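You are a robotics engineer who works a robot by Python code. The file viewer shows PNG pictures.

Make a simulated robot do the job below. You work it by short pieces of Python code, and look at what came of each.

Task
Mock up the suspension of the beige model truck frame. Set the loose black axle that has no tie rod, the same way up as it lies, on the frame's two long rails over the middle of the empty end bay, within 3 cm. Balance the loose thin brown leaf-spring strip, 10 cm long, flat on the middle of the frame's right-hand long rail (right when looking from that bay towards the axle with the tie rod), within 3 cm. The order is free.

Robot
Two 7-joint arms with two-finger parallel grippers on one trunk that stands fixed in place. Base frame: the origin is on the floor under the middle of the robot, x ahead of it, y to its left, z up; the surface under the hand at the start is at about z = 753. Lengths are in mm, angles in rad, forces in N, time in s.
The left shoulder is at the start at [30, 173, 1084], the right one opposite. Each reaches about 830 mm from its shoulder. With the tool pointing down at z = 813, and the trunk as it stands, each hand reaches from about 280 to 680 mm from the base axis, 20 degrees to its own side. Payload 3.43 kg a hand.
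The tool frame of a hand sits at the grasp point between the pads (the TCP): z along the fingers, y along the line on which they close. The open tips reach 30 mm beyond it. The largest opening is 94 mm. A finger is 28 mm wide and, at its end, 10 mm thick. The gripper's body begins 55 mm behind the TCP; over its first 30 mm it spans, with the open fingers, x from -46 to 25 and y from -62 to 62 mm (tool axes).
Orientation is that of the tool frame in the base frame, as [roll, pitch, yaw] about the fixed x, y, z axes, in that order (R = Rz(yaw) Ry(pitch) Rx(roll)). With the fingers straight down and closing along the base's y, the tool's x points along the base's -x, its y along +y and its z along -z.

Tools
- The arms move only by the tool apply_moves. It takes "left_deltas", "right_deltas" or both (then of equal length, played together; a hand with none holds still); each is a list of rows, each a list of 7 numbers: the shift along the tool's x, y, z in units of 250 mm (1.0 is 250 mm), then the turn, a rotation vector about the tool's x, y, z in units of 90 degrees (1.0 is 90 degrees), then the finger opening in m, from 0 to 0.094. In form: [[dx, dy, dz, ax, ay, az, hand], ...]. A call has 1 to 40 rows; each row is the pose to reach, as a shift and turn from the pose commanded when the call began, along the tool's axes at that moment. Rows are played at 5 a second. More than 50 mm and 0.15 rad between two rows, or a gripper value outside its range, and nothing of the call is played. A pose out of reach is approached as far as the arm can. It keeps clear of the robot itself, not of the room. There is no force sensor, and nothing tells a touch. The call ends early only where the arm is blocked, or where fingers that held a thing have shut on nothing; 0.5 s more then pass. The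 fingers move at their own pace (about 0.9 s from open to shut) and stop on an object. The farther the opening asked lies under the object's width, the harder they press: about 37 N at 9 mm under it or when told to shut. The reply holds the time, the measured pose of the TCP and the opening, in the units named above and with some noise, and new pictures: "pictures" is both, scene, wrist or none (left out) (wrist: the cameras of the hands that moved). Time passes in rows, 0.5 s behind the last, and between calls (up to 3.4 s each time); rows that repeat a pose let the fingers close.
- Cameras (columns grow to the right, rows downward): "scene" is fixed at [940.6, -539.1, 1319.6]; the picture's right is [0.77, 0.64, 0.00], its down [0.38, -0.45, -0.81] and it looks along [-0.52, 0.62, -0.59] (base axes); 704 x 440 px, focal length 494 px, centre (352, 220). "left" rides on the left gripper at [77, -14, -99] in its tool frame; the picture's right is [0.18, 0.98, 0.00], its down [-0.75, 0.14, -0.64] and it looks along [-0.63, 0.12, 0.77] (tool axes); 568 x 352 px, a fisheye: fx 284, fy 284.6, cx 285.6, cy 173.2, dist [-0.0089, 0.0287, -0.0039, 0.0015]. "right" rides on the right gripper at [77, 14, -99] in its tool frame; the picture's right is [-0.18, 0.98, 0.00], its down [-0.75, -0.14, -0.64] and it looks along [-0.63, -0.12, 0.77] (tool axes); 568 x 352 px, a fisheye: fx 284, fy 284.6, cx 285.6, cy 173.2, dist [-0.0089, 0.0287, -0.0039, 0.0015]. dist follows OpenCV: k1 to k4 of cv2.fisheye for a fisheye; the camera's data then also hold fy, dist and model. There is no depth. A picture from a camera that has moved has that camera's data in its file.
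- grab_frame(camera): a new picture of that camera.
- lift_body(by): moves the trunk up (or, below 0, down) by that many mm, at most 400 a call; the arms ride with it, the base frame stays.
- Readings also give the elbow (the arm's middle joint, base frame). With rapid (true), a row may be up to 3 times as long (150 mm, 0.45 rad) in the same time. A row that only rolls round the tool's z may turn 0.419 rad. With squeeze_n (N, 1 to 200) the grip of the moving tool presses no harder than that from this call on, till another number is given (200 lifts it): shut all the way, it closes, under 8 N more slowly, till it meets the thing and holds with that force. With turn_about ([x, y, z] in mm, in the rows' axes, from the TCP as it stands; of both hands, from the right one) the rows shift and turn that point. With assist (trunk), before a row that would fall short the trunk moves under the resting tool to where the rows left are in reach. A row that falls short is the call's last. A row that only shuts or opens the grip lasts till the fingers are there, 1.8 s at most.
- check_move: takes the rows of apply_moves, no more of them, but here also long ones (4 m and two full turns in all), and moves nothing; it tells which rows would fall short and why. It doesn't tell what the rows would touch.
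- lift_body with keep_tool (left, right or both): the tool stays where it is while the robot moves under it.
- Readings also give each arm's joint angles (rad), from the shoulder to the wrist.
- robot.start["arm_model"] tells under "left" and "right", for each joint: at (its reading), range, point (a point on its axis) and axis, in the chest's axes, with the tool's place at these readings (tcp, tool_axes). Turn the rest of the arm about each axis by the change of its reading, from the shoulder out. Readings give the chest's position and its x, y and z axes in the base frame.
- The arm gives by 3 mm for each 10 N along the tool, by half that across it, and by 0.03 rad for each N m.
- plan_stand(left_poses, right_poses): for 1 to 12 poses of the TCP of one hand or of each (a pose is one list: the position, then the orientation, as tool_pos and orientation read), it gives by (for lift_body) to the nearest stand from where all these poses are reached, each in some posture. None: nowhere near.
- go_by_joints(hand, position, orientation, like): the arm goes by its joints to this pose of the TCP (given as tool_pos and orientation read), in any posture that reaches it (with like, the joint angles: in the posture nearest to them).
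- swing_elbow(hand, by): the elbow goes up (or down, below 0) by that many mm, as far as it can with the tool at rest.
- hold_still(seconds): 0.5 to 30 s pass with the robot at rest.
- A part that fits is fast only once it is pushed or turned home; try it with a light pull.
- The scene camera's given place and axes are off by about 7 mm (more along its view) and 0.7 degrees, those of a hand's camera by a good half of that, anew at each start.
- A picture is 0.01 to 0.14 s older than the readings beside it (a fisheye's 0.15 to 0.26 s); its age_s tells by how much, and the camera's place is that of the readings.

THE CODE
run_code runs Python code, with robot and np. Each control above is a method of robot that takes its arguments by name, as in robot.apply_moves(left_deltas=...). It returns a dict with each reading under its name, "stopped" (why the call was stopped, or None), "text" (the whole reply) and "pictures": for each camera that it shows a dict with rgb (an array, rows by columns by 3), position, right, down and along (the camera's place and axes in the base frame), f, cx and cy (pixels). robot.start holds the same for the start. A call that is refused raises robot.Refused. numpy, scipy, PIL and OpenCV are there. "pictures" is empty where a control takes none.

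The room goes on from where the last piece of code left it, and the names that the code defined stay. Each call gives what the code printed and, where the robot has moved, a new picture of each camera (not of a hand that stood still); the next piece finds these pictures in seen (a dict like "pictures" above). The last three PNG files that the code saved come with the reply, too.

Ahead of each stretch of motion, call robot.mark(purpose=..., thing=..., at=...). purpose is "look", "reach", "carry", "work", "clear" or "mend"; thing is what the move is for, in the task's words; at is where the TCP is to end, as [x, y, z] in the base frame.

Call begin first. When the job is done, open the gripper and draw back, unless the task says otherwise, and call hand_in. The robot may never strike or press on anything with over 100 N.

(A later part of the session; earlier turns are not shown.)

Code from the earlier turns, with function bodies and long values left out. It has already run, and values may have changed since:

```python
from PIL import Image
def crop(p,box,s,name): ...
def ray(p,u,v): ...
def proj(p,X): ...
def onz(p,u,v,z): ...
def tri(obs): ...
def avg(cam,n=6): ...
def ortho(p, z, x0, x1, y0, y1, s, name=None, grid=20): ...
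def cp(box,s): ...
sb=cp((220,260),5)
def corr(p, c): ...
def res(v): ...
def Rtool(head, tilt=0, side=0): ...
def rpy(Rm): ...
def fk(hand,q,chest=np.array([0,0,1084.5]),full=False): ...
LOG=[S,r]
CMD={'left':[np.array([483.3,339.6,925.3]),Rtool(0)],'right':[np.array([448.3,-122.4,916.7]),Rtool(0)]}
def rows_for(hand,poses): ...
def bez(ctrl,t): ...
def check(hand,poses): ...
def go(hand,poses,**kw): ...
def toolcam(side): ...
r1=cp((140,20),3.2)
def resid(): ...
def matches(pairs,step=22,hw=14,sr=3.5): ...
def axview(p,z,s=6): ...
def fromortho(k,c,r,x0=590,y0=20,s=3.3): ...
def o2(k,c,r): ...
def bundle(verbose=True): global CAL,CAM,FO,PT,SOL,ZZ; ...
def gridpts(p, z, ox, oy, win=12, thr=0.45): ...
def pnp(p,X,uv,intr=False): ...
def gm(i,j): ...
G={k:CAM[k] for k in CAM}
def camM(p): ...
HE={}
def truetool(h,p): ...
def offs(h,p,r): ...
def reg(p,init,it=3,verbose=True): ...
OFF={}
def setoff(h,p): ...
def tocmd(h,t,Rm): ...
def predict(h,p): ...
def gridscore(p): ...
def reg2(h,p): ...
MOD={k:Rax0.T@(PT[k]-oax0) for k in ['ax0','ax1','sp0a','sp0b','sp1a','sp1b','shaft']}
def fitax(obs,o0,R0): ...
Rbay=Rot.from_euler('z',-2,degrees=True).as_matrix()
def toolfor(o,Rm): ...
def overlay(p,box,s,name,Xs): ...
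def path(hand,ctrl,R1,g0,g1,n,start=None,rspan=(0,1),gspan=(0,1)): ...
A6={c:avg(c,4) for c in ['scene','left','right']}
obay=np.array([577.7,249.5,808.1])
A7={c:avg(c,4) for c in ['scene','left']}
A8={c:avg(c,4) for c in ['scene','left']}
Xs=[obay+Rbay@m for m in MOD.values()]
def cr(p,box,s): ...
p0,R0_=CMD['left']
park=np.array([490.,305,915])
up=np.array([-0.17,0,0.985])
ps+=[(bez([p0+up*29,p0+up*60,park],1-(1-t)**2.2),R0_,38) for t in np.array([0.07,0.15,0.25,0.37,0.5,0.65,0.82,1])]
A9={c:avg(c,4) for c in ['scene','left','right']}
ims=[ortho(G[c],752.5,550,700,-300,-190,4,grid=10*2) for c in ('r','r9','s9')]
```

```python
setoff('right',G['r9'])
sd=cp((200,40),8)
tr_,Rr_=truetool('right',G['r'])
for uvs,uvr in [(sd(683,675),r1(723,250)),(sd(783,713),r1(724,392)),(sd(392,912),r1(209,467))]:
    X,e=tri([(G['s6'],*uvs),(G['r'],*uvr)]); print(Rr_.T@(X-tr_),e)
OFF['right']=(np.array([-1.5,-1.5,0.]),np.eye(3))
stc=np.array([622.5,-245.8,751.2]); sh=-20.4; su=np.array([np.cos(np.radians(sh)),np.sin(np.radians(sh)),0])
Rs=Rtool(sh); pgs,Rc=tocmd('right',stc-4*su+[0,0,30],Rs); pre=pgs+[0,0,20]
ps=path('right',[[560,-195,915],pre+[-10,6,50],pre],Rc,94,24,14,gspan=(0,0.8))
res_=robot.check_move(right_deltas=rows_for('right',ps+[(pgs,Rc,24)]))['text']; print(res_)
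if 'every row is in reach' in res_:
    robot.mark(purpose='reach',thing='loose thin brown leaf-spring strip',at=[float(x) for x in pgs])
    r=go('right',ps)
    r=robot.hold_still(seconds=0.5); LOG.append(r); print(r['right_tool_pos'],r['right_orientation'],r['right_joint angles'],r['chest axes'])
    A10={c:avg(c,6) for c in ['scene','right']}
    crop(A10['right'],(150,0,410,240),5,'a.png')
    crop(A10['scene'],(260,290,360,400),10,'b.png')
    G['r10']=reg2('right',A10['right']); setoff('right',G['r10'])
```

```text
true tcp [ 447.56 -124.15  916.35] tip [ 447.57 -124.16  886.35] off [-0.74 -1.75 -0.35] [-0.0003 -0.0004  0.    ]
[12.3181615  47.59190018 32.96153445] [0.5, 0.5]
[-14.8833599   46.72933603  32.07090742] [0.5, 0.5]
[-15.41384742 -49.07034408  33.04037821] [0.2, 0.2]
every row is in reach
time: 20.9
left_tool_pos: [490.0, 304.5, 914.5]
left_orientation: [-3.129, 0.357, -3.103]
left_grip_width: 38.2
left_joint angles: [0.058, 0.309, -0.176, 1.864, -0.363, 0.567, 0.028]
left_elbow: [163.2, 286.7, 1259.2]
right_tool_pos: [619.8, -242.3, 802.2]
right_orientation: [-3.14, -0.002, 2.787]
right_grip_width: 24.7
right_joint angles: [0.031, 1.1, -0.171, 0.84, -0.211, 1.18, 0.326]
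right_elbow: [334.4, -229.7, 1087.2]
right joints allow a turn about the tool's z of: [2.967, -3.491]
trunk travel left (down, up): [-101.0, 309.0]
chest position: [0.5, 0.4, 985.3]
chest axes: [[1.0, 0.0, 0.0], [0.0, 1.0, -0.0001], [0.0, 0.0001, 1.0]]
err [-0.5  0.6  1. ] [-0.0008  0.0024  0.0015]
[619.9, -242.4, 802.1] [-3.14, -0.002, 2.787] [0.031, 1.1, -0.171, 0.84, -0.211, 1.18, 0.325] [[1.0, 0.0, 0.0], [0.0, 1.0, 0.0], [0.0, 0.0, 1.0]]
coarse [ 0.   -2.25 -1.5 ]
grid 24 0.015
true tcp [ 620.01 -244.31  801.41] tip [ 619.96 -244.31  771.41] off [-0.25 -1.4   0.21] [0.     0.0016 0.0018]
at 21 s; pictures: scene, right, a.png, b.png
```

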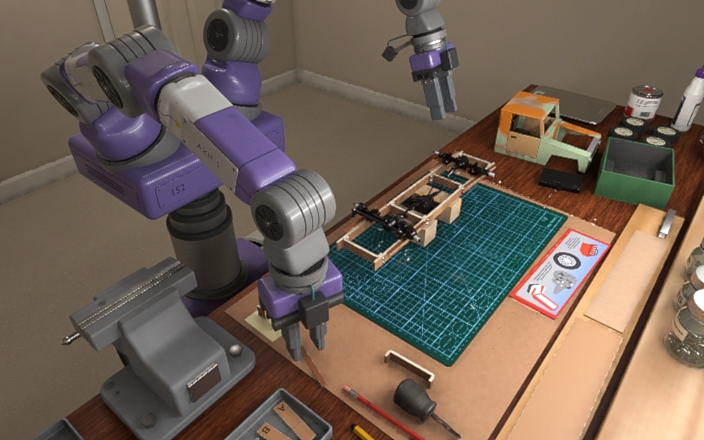

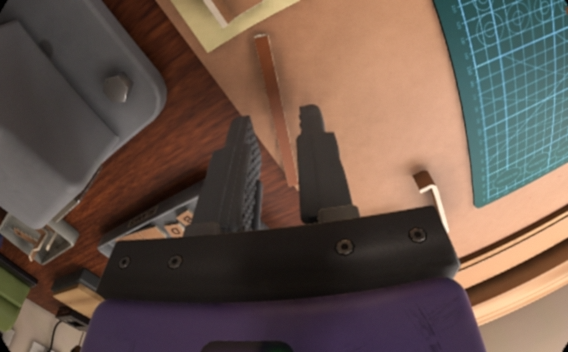

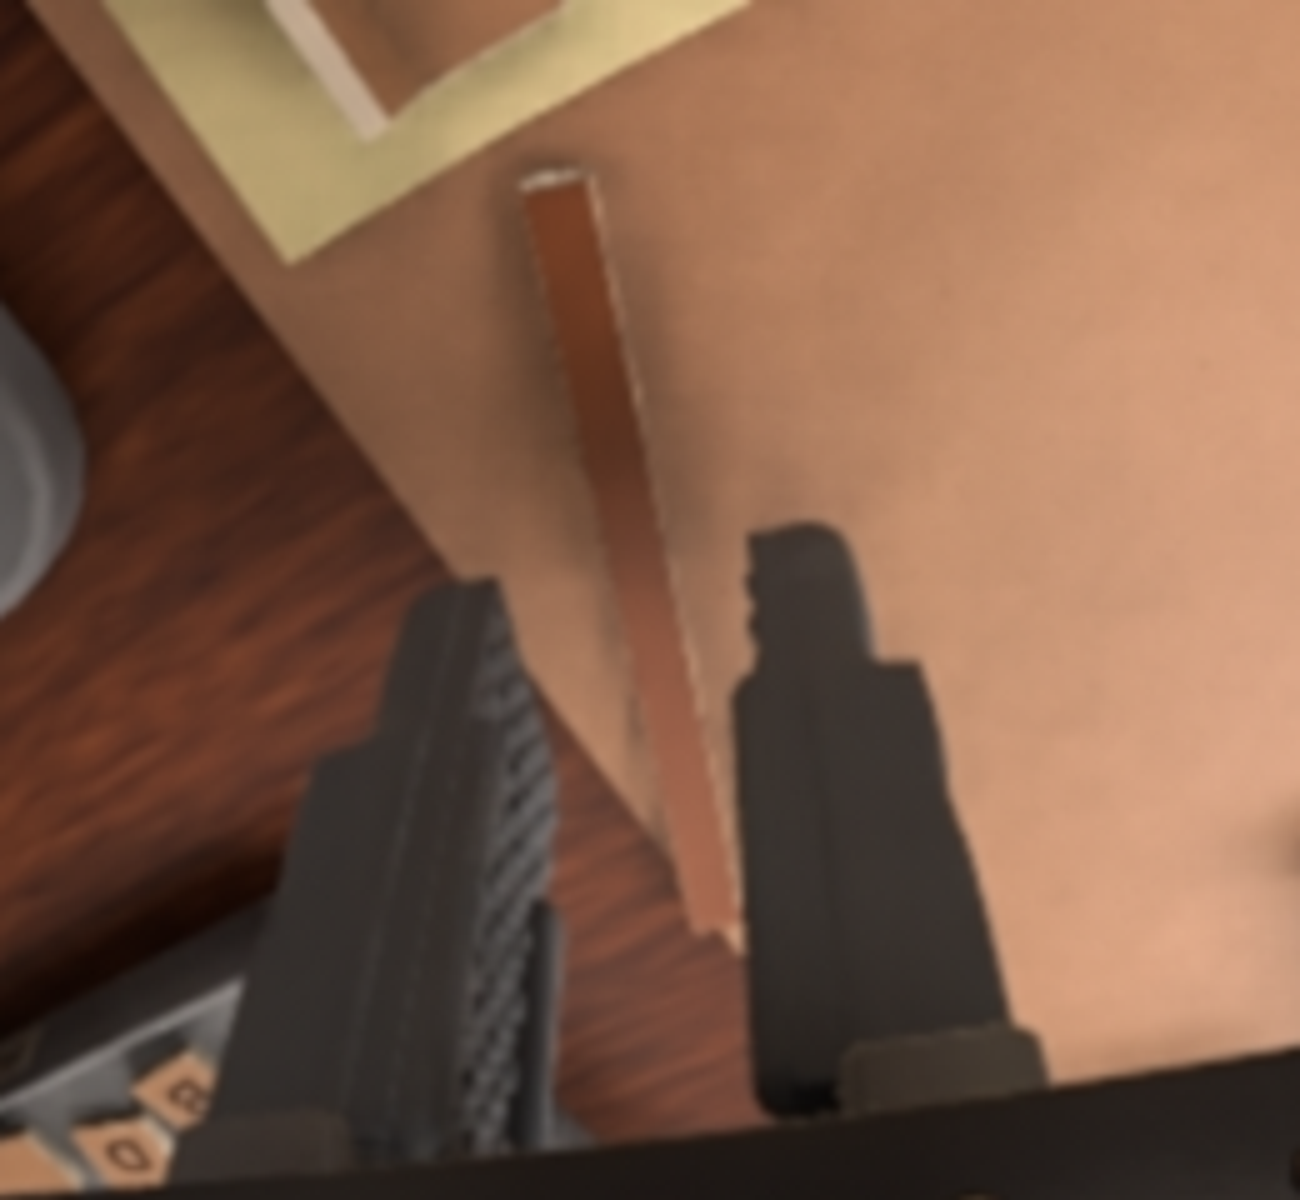

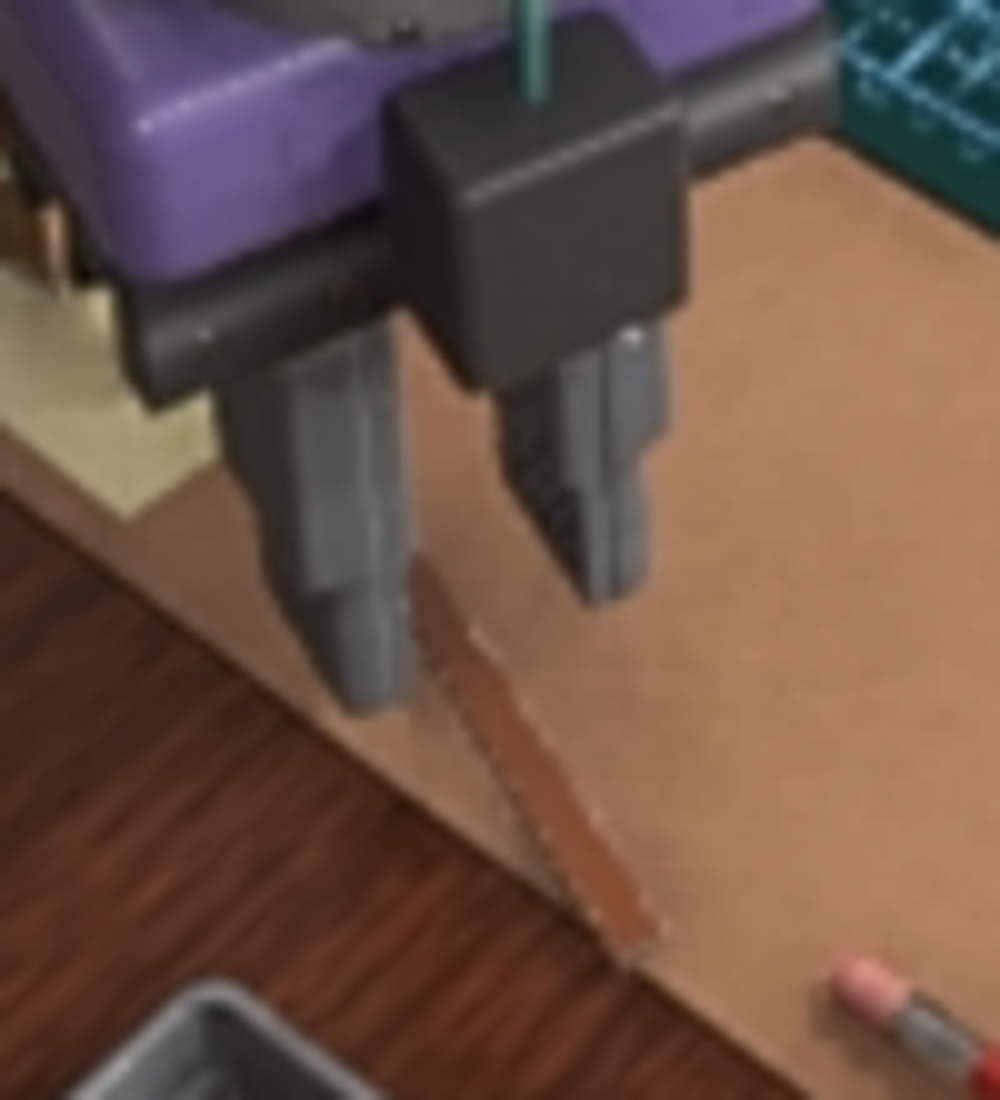

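```python
ra_=cp((150,0),5); sb_=cp((260,290),10)
G['s10']=reg(A10['scene'],G['s6'])
t10,R10=truetool('right',G['r10'])
for nme,a,b in [('-y far',(556,775),(412,703)),('+y near',(750,535),(503,470)),('y2',(288,266),(128,521)),('st far -',(694,936),(620,953)),('st far +',(738,928),(657,934))]:
    X,e=tri([(G['r10'],*ra_(*a)),(G['s10'],*sb_(*b))]); print(nme,X,e,(R10.T@(X-t10)).round(1))
print(tri([(G['r10'],*ra_(555,186)),(G['s10'],*sb(357,363))]))
for a in [(497,578),(750,535),(556,775)]:
    for z in (30,32.5):
        o,d=ray(HE['right'],*ra_(*a)); print((o+d*(z-o[2])/d[2]).round(1),end=' ')
    print()
for z in (752.2,753.2):
    Q=np.array([onz(G['r10'],*ra_(*a),z) for a in [(524,191),(587,180),(694,936),(738,928)]]); print(Q.round(1),((Q-t10)@R10).round(1))
ims=[ortho(G[c],751.2,550,690,-290,-200,7,grid=10) for c in ('r10','s9')]
Image.fromarray(np.hstack(ims)).save('c.png')
```

```text
grid 158 0.033
-y far [ 629.3 -262.3  767. ] [0.0, 0.0] [-15.  -13.6  34.4]
+y near [ 612.8 -227.2  769.5] [0.2, 0.2] [12.6 13.6 31.9]
y2 [ 566.1 -256.9  751.1] [0.2, 0.2] [ 46.1 -30.5  50.4]
st far - [ 670.1 -267.2  753.8] [0.3, 0.3] [-55.   -4.1  47.5]
st far + [ 672.  -261.5  753.5] [0.1, 0.1] [-54.8   1.9  47.8]
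(array([ 574.6, -227.9,  751.5]), [0.2, 0.2])
[ 13.6 -12.8  30. ] [ 12.4 -13.4  32.5] 
[13.7 13.4 30. ] [12.4 13.3 32.5] 
[-12.  -12.6  30. ] [-13.7 -13.2  32.5] 
[[ 573.2 -230.9  752.2]
 [ 575.6 -224.7  752.2]
 [ 671.2 -268.1  752.2]
 [ 673.  -262.   752.2]] [[ 48.5  -3.6  49.3]
 [ 48.3   3.   49.3]
 [-56.3  -4.5  49.1]
 [-56.    1.9  49.1]]
[[ 573.  -230.7  753.2]
 [ 575.5 -224.6  753.2]
 [ 670.4 -267.6  753.2]
 [ 672.2 -261.6  753.2]] [[ 48.7  -3.5  48.3]
 [ 48.5   3.1  48.3]
 [-55.4  -4.4  48.1]
 [-55.    2.   48.1]]
at 21 s; pictures: c.png
```

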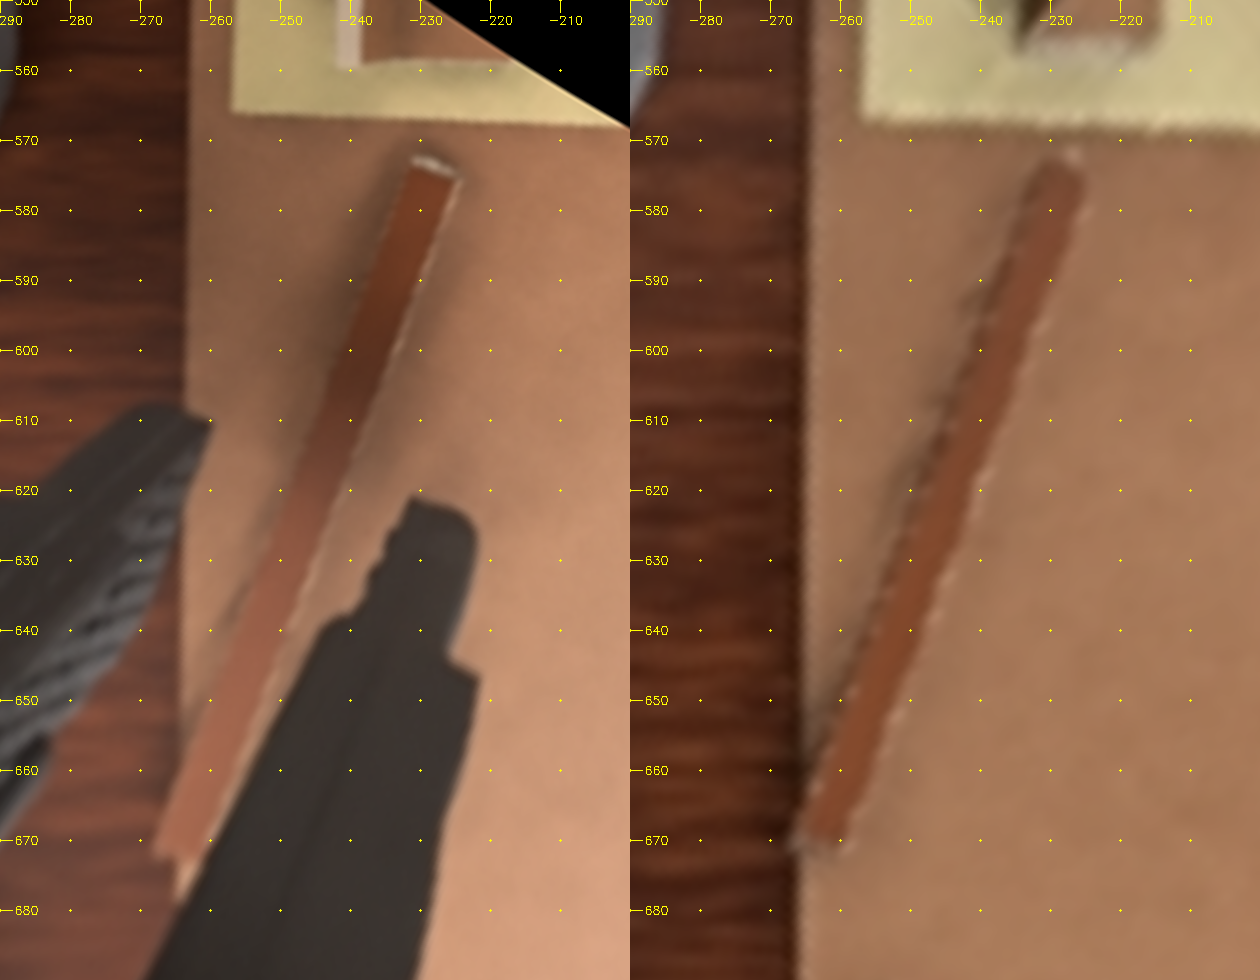

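```python
Q=np.array([onz(G['r10'],*ra_(*a),753) for a in [(524,191),(587,180),(694,936),(738,928)]])
e0,e1=Q[:2].mean(0),Q[2:].mean(0); su=(e1-e0)/np.linalg.norm(e1-e0); sh=np.degrees(np.arctan2(su[1],su[0])); stc=(e0+e1)/2; print(stc,sh,np.linalg.norm(e1-e0))
tg=stc-1*su; tg[2]=t10[2]-18.2
pc,Rc=tocmd('right',tg,Rtool(sh))
ps=path('right',[pc],Rc,24,18,7,gspan=(0,0.5)); check('right',ps)
r=go('right',ps)
A11={c:avg(c,6) for c in ['scene','right']}
crop(A11['right'],(150,0,410,240),5,'a.png')
crop(A11['scene'],(260,290,360,400),10,'b.png')
G['r11']=reg2('right',A11['right']); setoff('right',G['r11']); print(tg)
```

```text
[ 622.8807394  -246.17064847  753.        ] -20.84455394491847 103.99624215343933
every row is in reach
time: 22.9
left_tool_pos: [490.0, 304.4, 914.6]
left_orientation: [-3.129, 0.357, -3.103]
left_grip_width: 38.2
left_joint angles: [0.058, 0.309, -0.176, 1.864, -0.363, 0.567, 0.028]
left_elbow: [163.2, 286.7, 1259.2]
right_tool_pos: [623.1, -245.0, 782.9]
right_orientation: [-3.141, -0.001, 2.778]
right_grip_width: 17.5
right_joint angles: [0.045, 1.138, -0.173, 0.815, -0.209, 1.162, 0.328]
right_elbow: [337.0, -226.0, 1075.4]
right joints allow a turn about the tool's z of: [2.967, -3.491]
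trunk travel left (down, up): [-101.0, 309.0]
chest position: [0.5, 0.3, 985.3]
chest axes: [[1.0, 0.0, 0.0], [0.0, 1.0, 0.0], [0.0, 0.0, 1.0]]
err [ 0.9 -0.6 -0.1] [-0.0002  0.0028  0.002 ]
coarse [-0.25 -1.75 -0.5 ]
grid 16 0.008
true tcp [ 622.42 -245.47  783.95] tip [ 622.36 -245.5   753.95] off [ 0.23 -1.06  0.95] [-0.0007  0.0037  0.0023]
[ 621.94619014 -245.81481469  783.21136358]
at 23 s; pictures: scene, right, a.png, b.png
```

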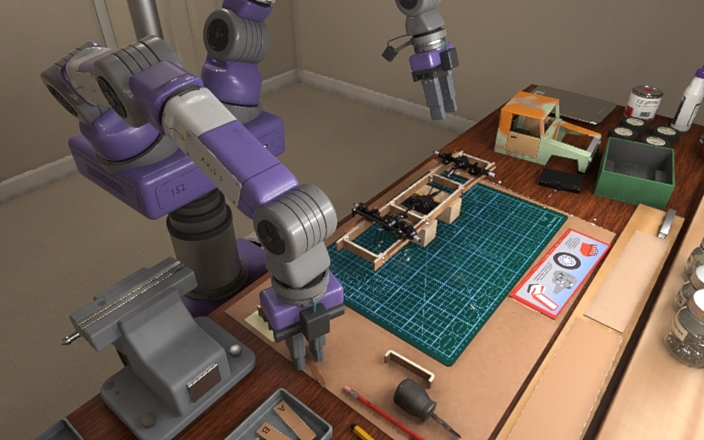

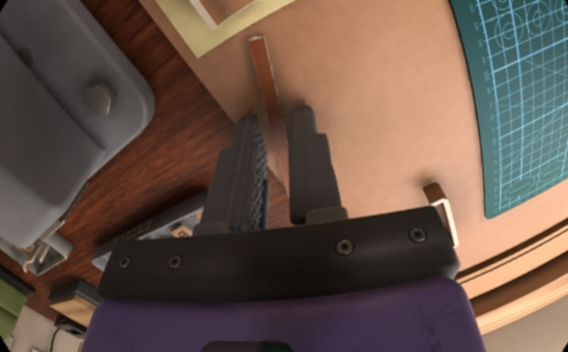

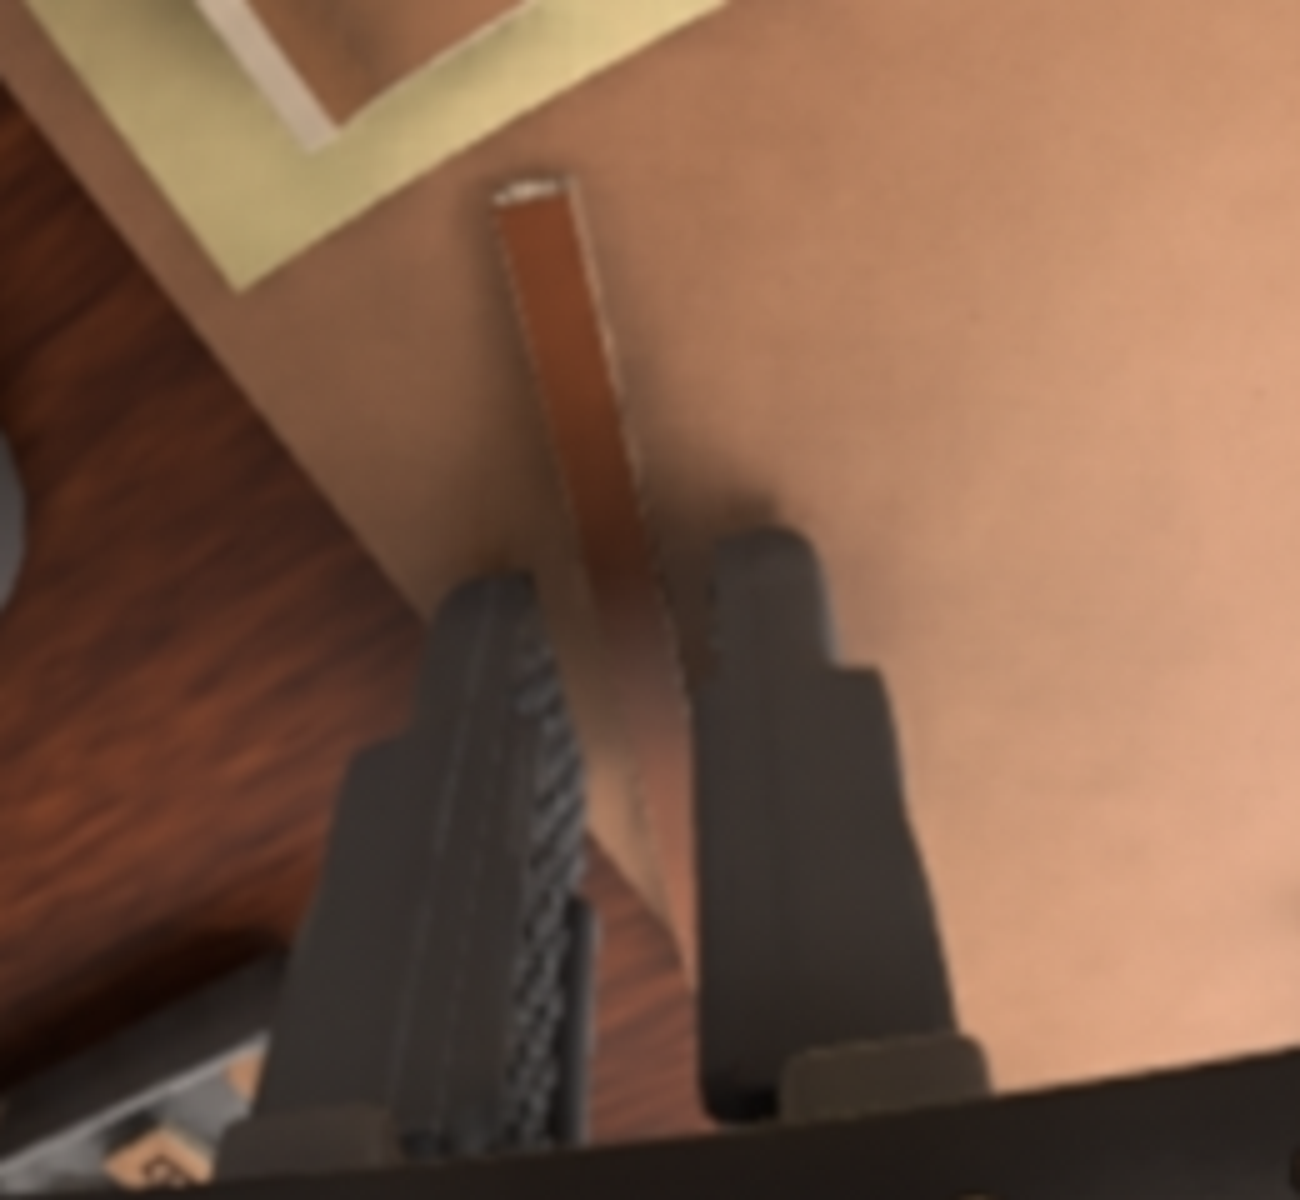

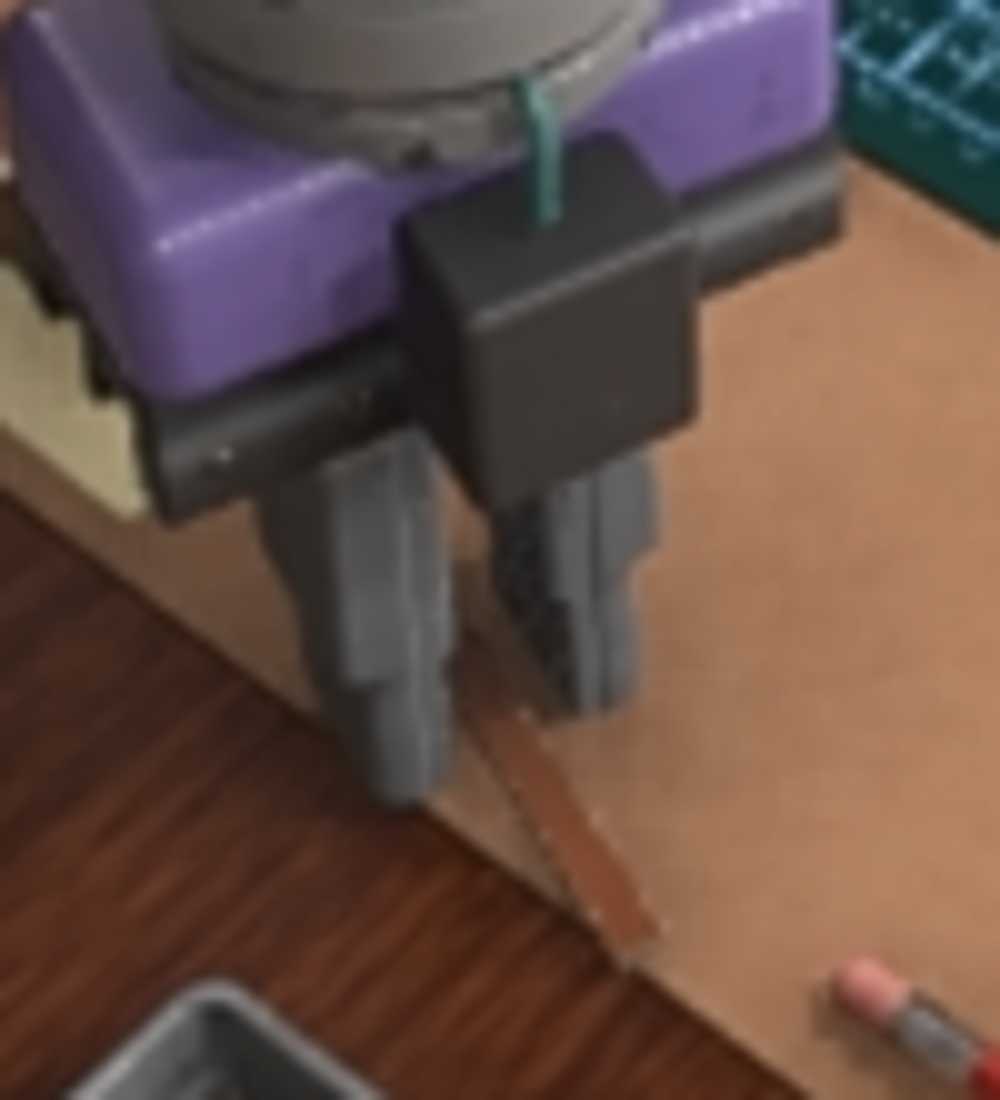

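```python
p0,Rc=CMD['right']
r=go('right',[(p0+[0,0,-d],Rc,18) for d in (0.6,0.95,1.0)])
A12={c:avg(c,6) for c in ['scene','right']}
G['r12']=reg2('right',A12['right']); setoff('right',G['r12'])
Image.fromarray(np.hstack([cr(A['right'],(220,20,340,200),6) for A in (A11,A12)])).save('a.png')
Image.fromarray(np.hstack([cr(A['scene'],(280,320,340,400),12) for A in (A11,A12)])).save('b.png')
for r_ in LOG[-4:]: print(fk('right',r_['right_joint angles'],np.array(r_['chest position']))[0].round(1))
```

```text
time: 23.9
left_tool_pos: [489.8, 304.6, 914.6]
left_orientation: [-3.129, 0.357, -3.103]
left_grip_width: 38.2
left_joint angles: [0.058, 0.309, -0.176, 1.864, -0.363, 0.567, 0.028]
left_elbow: [163.2, 286.7, 1259.2]
right_tool_pos: [623.0, -245.1, 782.9]
right_orientation: [3.141, -0.001, 2.781]
right_grip_width: 17.8
right_joint angles: [0.045, 1.136, -0.173, 0.822, -0.209, 1.155, 0.328]
right_elbow: [337.6, -229.8, 1075.0]
right joints allow a turn about the tool's z of: [2.967, -3.491]
trunk travel left (down, up): [-101.0, 309.0]
chest position: [0.3, 0.5, 985.3]
chest axes: [[1.0, 0.0, 0.0002], [0.0, 1.0, -0.0002], [-0.0002, 0.0002, 1.0]]
err [ 0.8 -0.7  0.9] [0.0009 0.0024 0.005 ]
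coarse [-0.5 -1.5 -0.5]
grid 15 0.01
true tcp [ 622.39 -245.56  783.16] tip [ 622.4  -245.58  753.16] off [ 0.19 -1.14  1.16] [-0.0006  0.0012  0.0021]
[ 620.7 -242.2  801.1]
[ 620.7 -242.3  801.1]
[ 623.5 -244.9  784. ]
[ 623.1 -244.5  783.2]
at 24 s; pictures: scene, a.png, b.png
```

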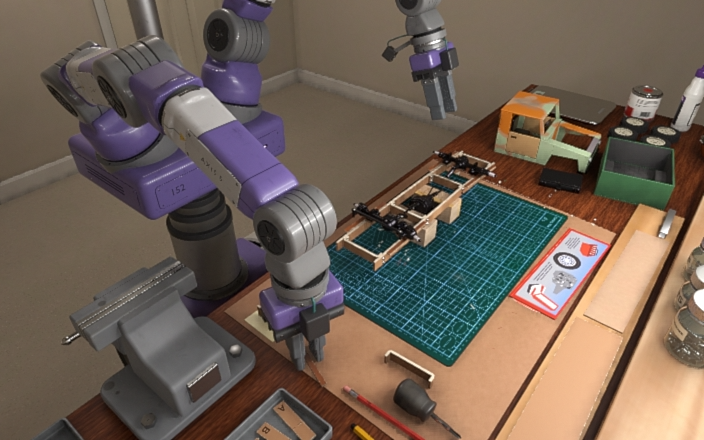

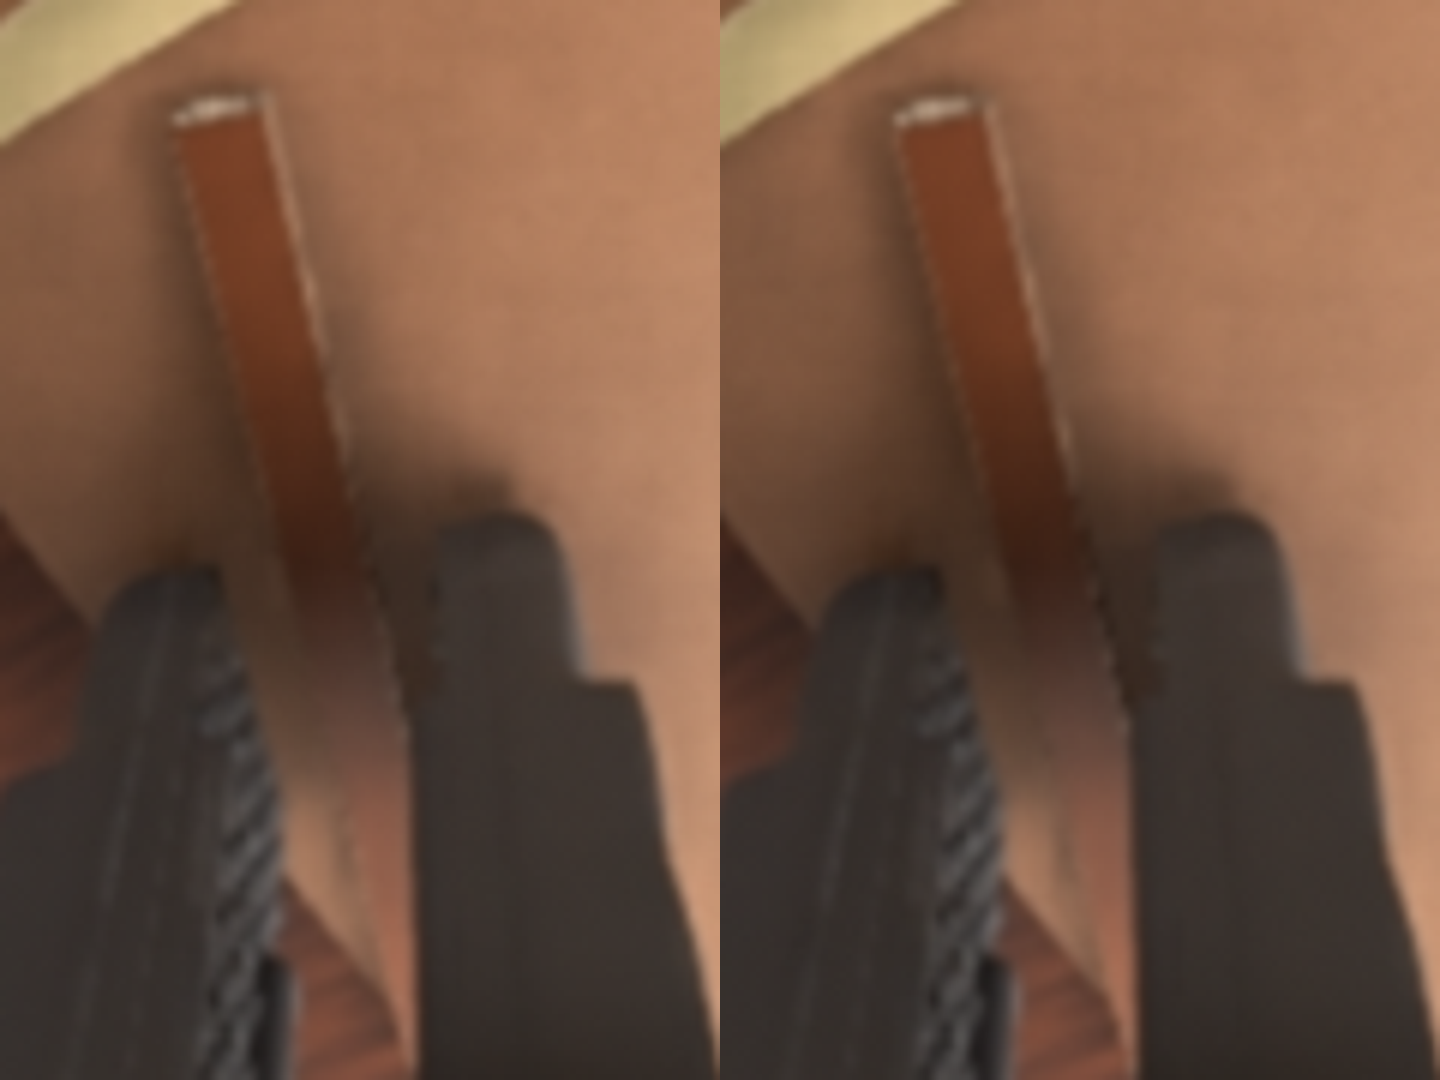

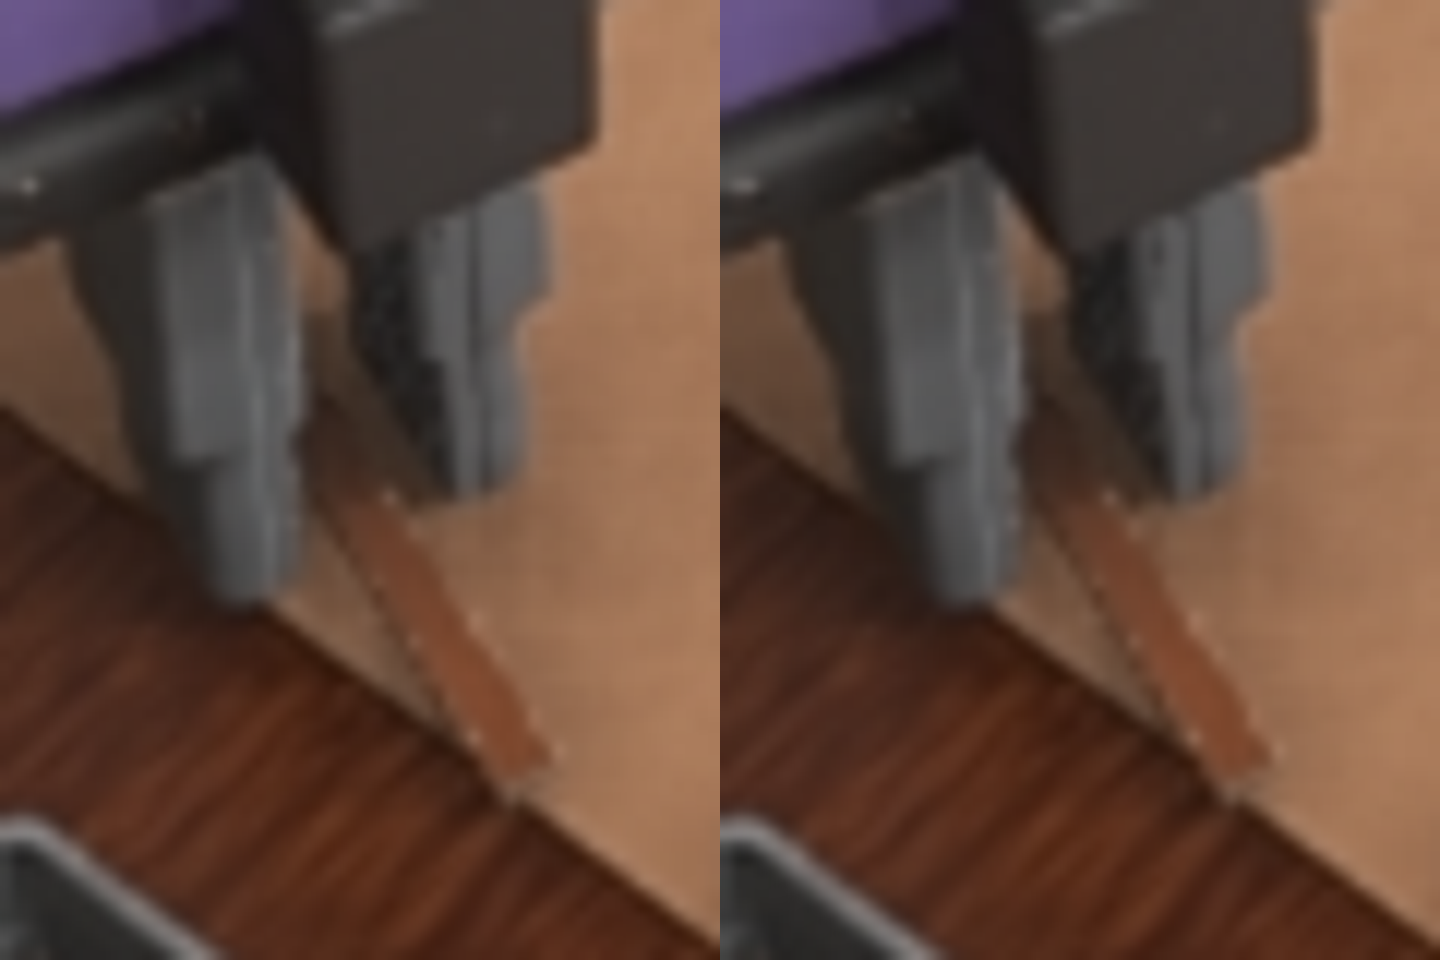

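```python
r=go('right',[(CMD['right'][0],CMD['right'][1],0)],squeeze_n=14)
A13={c:avg(c,6) for c in ['scene','right']}
G['r13']=reg2('right',A13['right']); t13,R13=setoff('right',G['r13'])
Image.fromarray(np.hstack([cr(A['right'],(220,20,340,200),6) for A in (A12,A13)])).save('a.png')
Image.fromarray(np.hstack([cr(A['scene'],(280,320,340,400),12) for A in (A12,A13)])).save('b.png')
```

```text
time: 25.2
left_tool_pos: [489.6, 304.5, 914.7]
left_orientation: [-3.129, 0.357, -3.103]
left_grip_width: 38.2
left_joint angles: [0.058, 0.309, -0.176, 1.864, -0.363, 0.567, 0.028]
left_elbow: [163.2, 286.7, 1259.2]
right_tool_pos: [621.3, -244.9, 781.9]
right_orientation: [-3.14, -0.002, 2.781]
right_grip_width: 6.3
right_joint angles: [0.042, 1.131, -0.175, 0.833, -0.211, 1.152, 0.33]
right_elbow: [335.5, -224.8, 1078.6]
right joints allow a turn about the tool's z of: [2.967, -3.491]
trunk travel left (down, up): [-101.0, 309.0]
chest position: [0.1, 0.4, 985.3]
chest axes: [[1.0, 0.0, 0.0004], [0.0, 1.0, -0.0001], [-0.0004, 0.0001, 1.0]]
err [-0.9 -0.5 -0.1] [-0.0007  0.0041  0.005 ]
coarse [-1. -2.  0.]
grid 16 0.006
true tcp [ 620.79 -245.93  783.3 ] tip [ 620.81 -245.96  753.3 ] off [-1.4  -1.52  1.3 ] [-0.0009  0.0012  0.0034]
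at 25 s; pictures: scene, right, a.png, b.png
```

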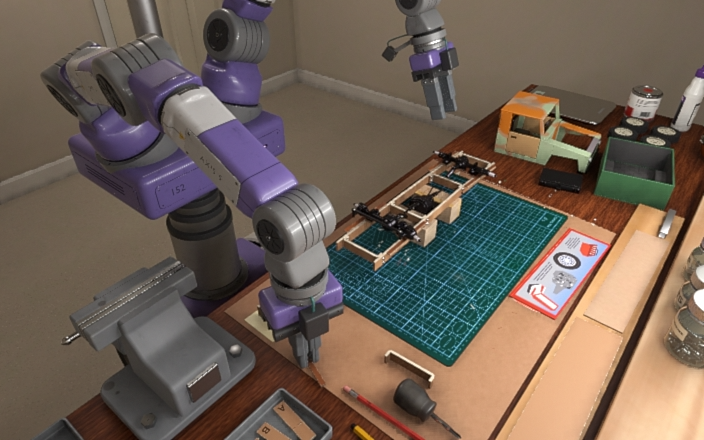

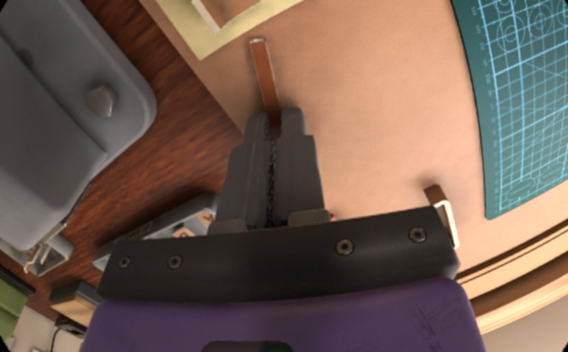

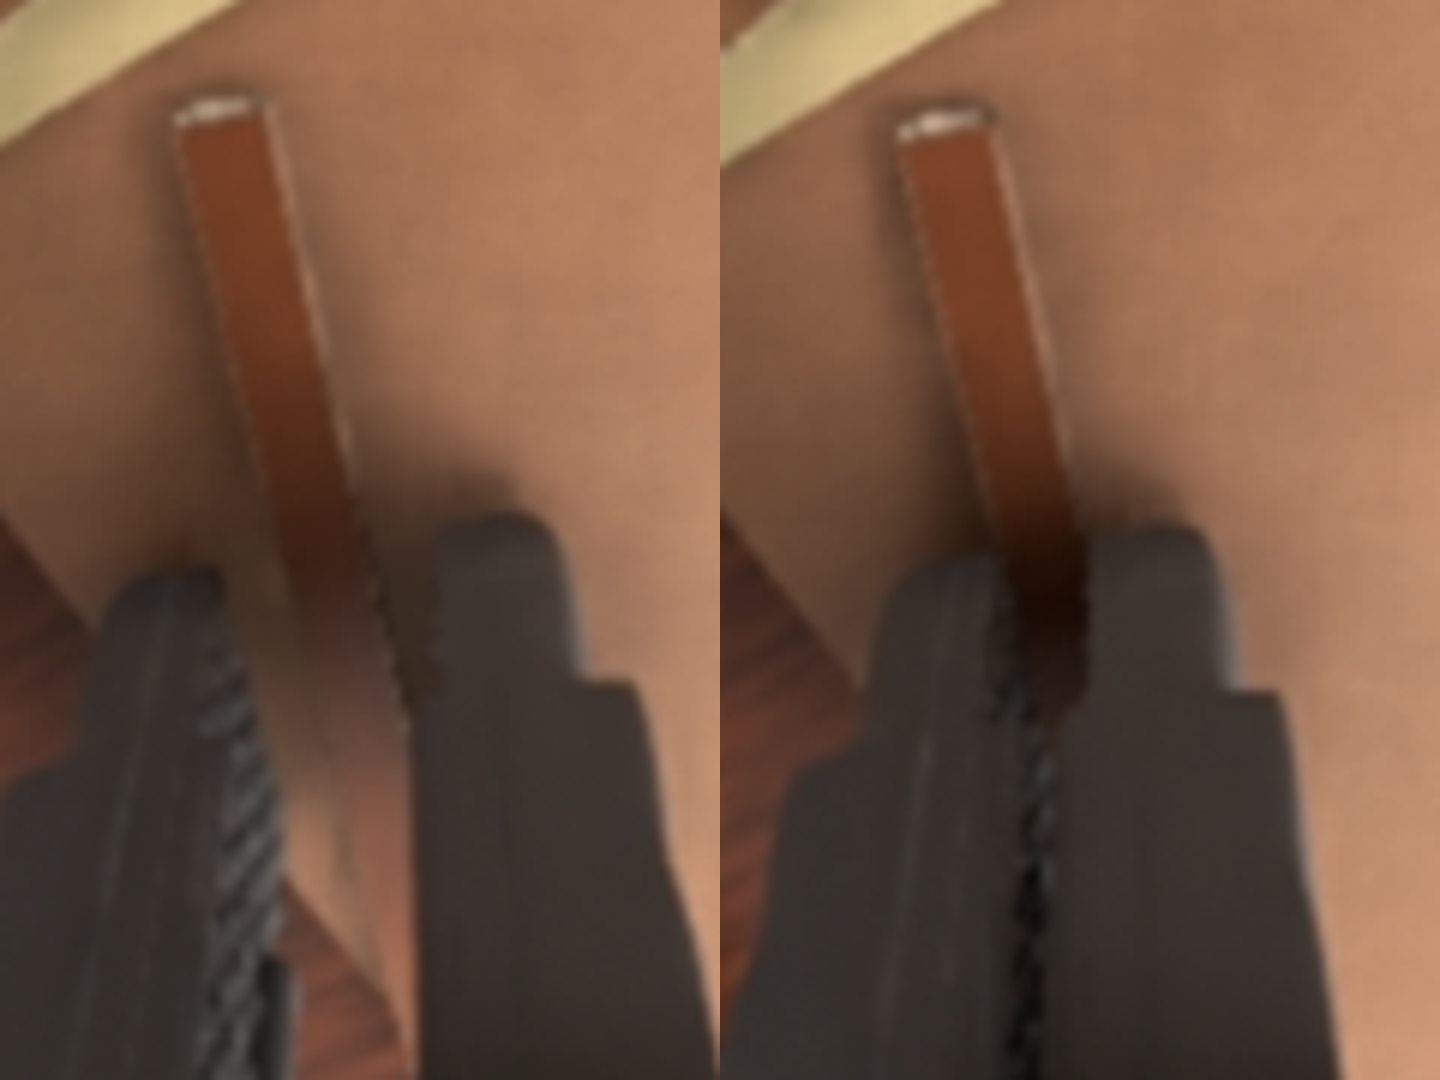

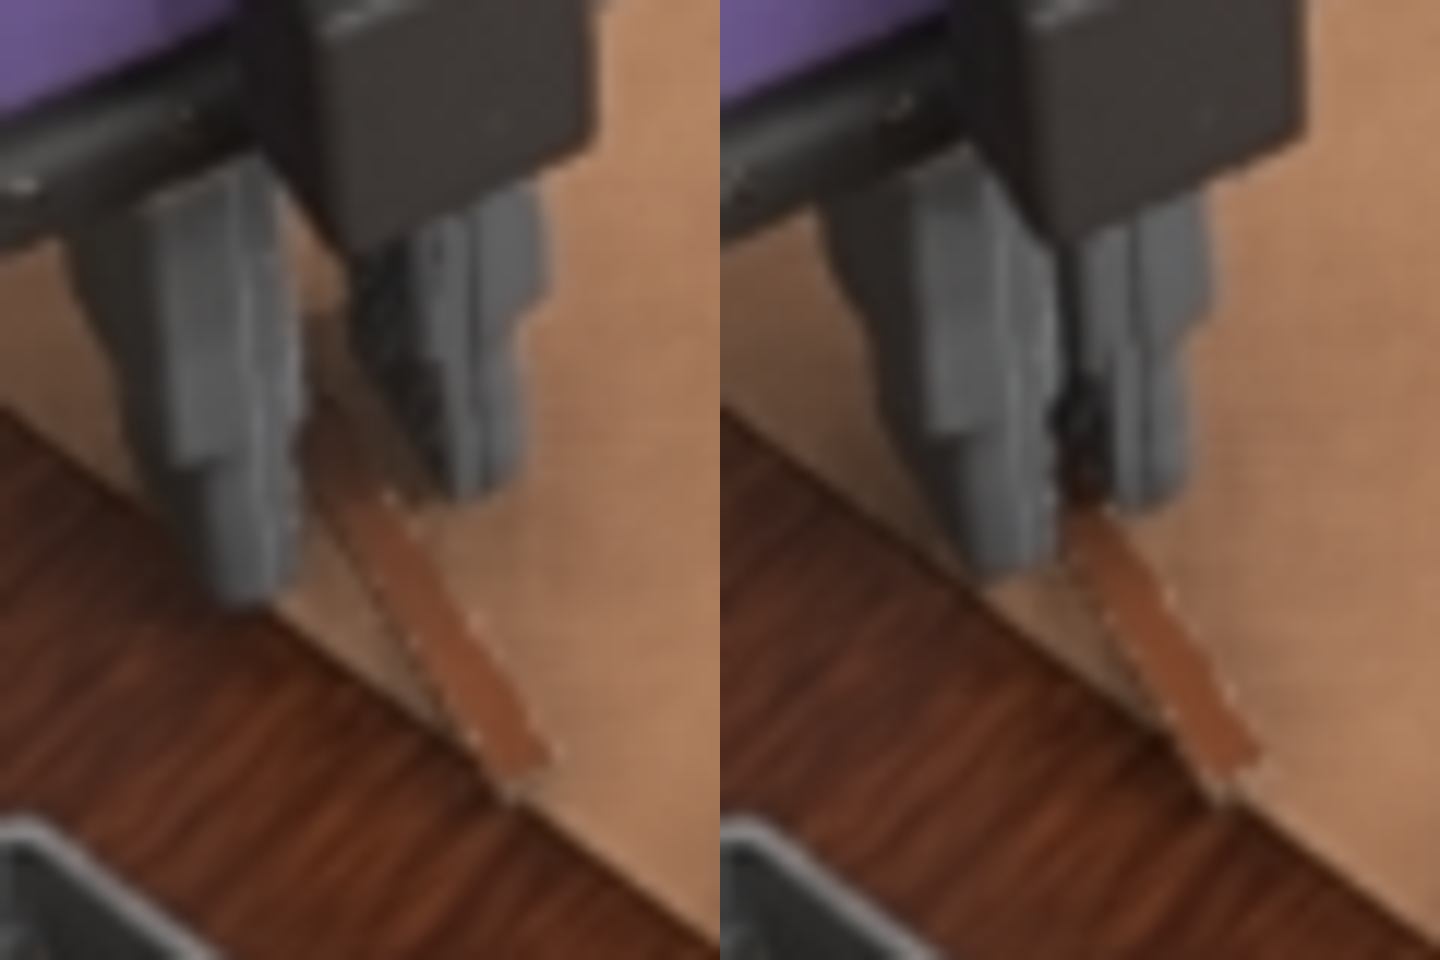

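```python
robot.mark(purpose='carry',thing='loose thin brown leaf-spring strip',at=[538.5,120.,840.])
p0,Rc=CMD['right']
r=go('right',path('right',[p0+[0,0,20],p0+[-2,4,35]],Rc,0,0,5))
A14={c:avg(c,6) for c in ['scene','right']}
Image.fromarray(np.hstack([cr(A['right'],(220,20,340,200),6) for A in (A13,A14)])).save('a.png')
Image.fromarray(np.hstack([cr(A['scene'],(280,310,340,400),12) for A in (A13,A14)])).save('b.png')
OFF['right']=(np.array([-1.,-1.5,0.]),np.eye(3))
pc,Rc=tocmd('right',np.array([537.3,118,808+32.3+10]),Rtool(89.5)); p0=CMD['right'][0]
ps=path('right',[p0+[-10,25,115],[560,-60,945],pc+[0,-15,75],pc],Rc,0,0,26,rspan=(0,0.97))
check('right',ps); print([p.round().tolist() for p,_,_ in ps])
```

```text
time: 26.5
left_tool_pos: [489.9, 304.4, 914.6]
left_orientation: [-3.129, 0.357, -3.103]
left_grip_width: 38.2
left_joint angles: [0.058, 0.309, -0.176, 1.864, -0.363, 0.567, 0.028]
left_elbow: [163.2, 286.7, 1259.2]
right_tool_pos: [620.0, -239.8, 817.0]
right_orientation: [-3.14, -0.001, 2.781]
right_grip_width: 6.3
right_joint angles: [0.016, 1.072, -0.176, 0.848, -0.209, 1.199, 0.339]
right_elbow: [330.7, -224.5, 1097.4]
right joints allow a turn about the tool's z of: [2.967, -3.491]
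trunk travel left (down, up): [-101.0, 309.0]
chest position: [0.4, 0.3, 985.3]
chest axes: [[1.0, 0.0, 0.0002], [0.0, 1.0, -0.0001], [-0.0002, 0.0001, 1.0]]
err [-0.2  0.6  0. ] [-0.0011  0.0031  0.005 ]
every row is in reach
[[620.0, -240.0, 821.0], [619.0, -236.0, 831.0], [616.0, -230.0, 846.0], [613.0, -219.0, 862.0], [608.0, -204.0, 879.0], [601.0, -182.0, 893.0], [594.0, -156.0, 906.0], [586.0, -125.0, 915.0], [578.0, -92.0, 921.0], [570.0, -59.0, 923.0], [563.0, -26.0, 922.0], [556.0, 5.0, 919.0], [551.0, 32.0, 914.0], [547.0, 55.0, 907.0], [544.0, 74.0, 899.0], [542.0, 89.0, 891.0], [540.0, 100.0, 882.0], [539.0, 107.0, 875.0], [539.0, 112.0, 868.0], [539.0, 116.0, 862.0], [538.0, 118.0, 857.0], [538.0, 119.0, 854.0], [538.0, 119.0, 852.0], [538.0, 119.0, 851.0], [538.0, 119.0, 850.0], [538.0, 120.0, 850.0]]
at 27 s; pictures: scene, right, a.png, b.png
```

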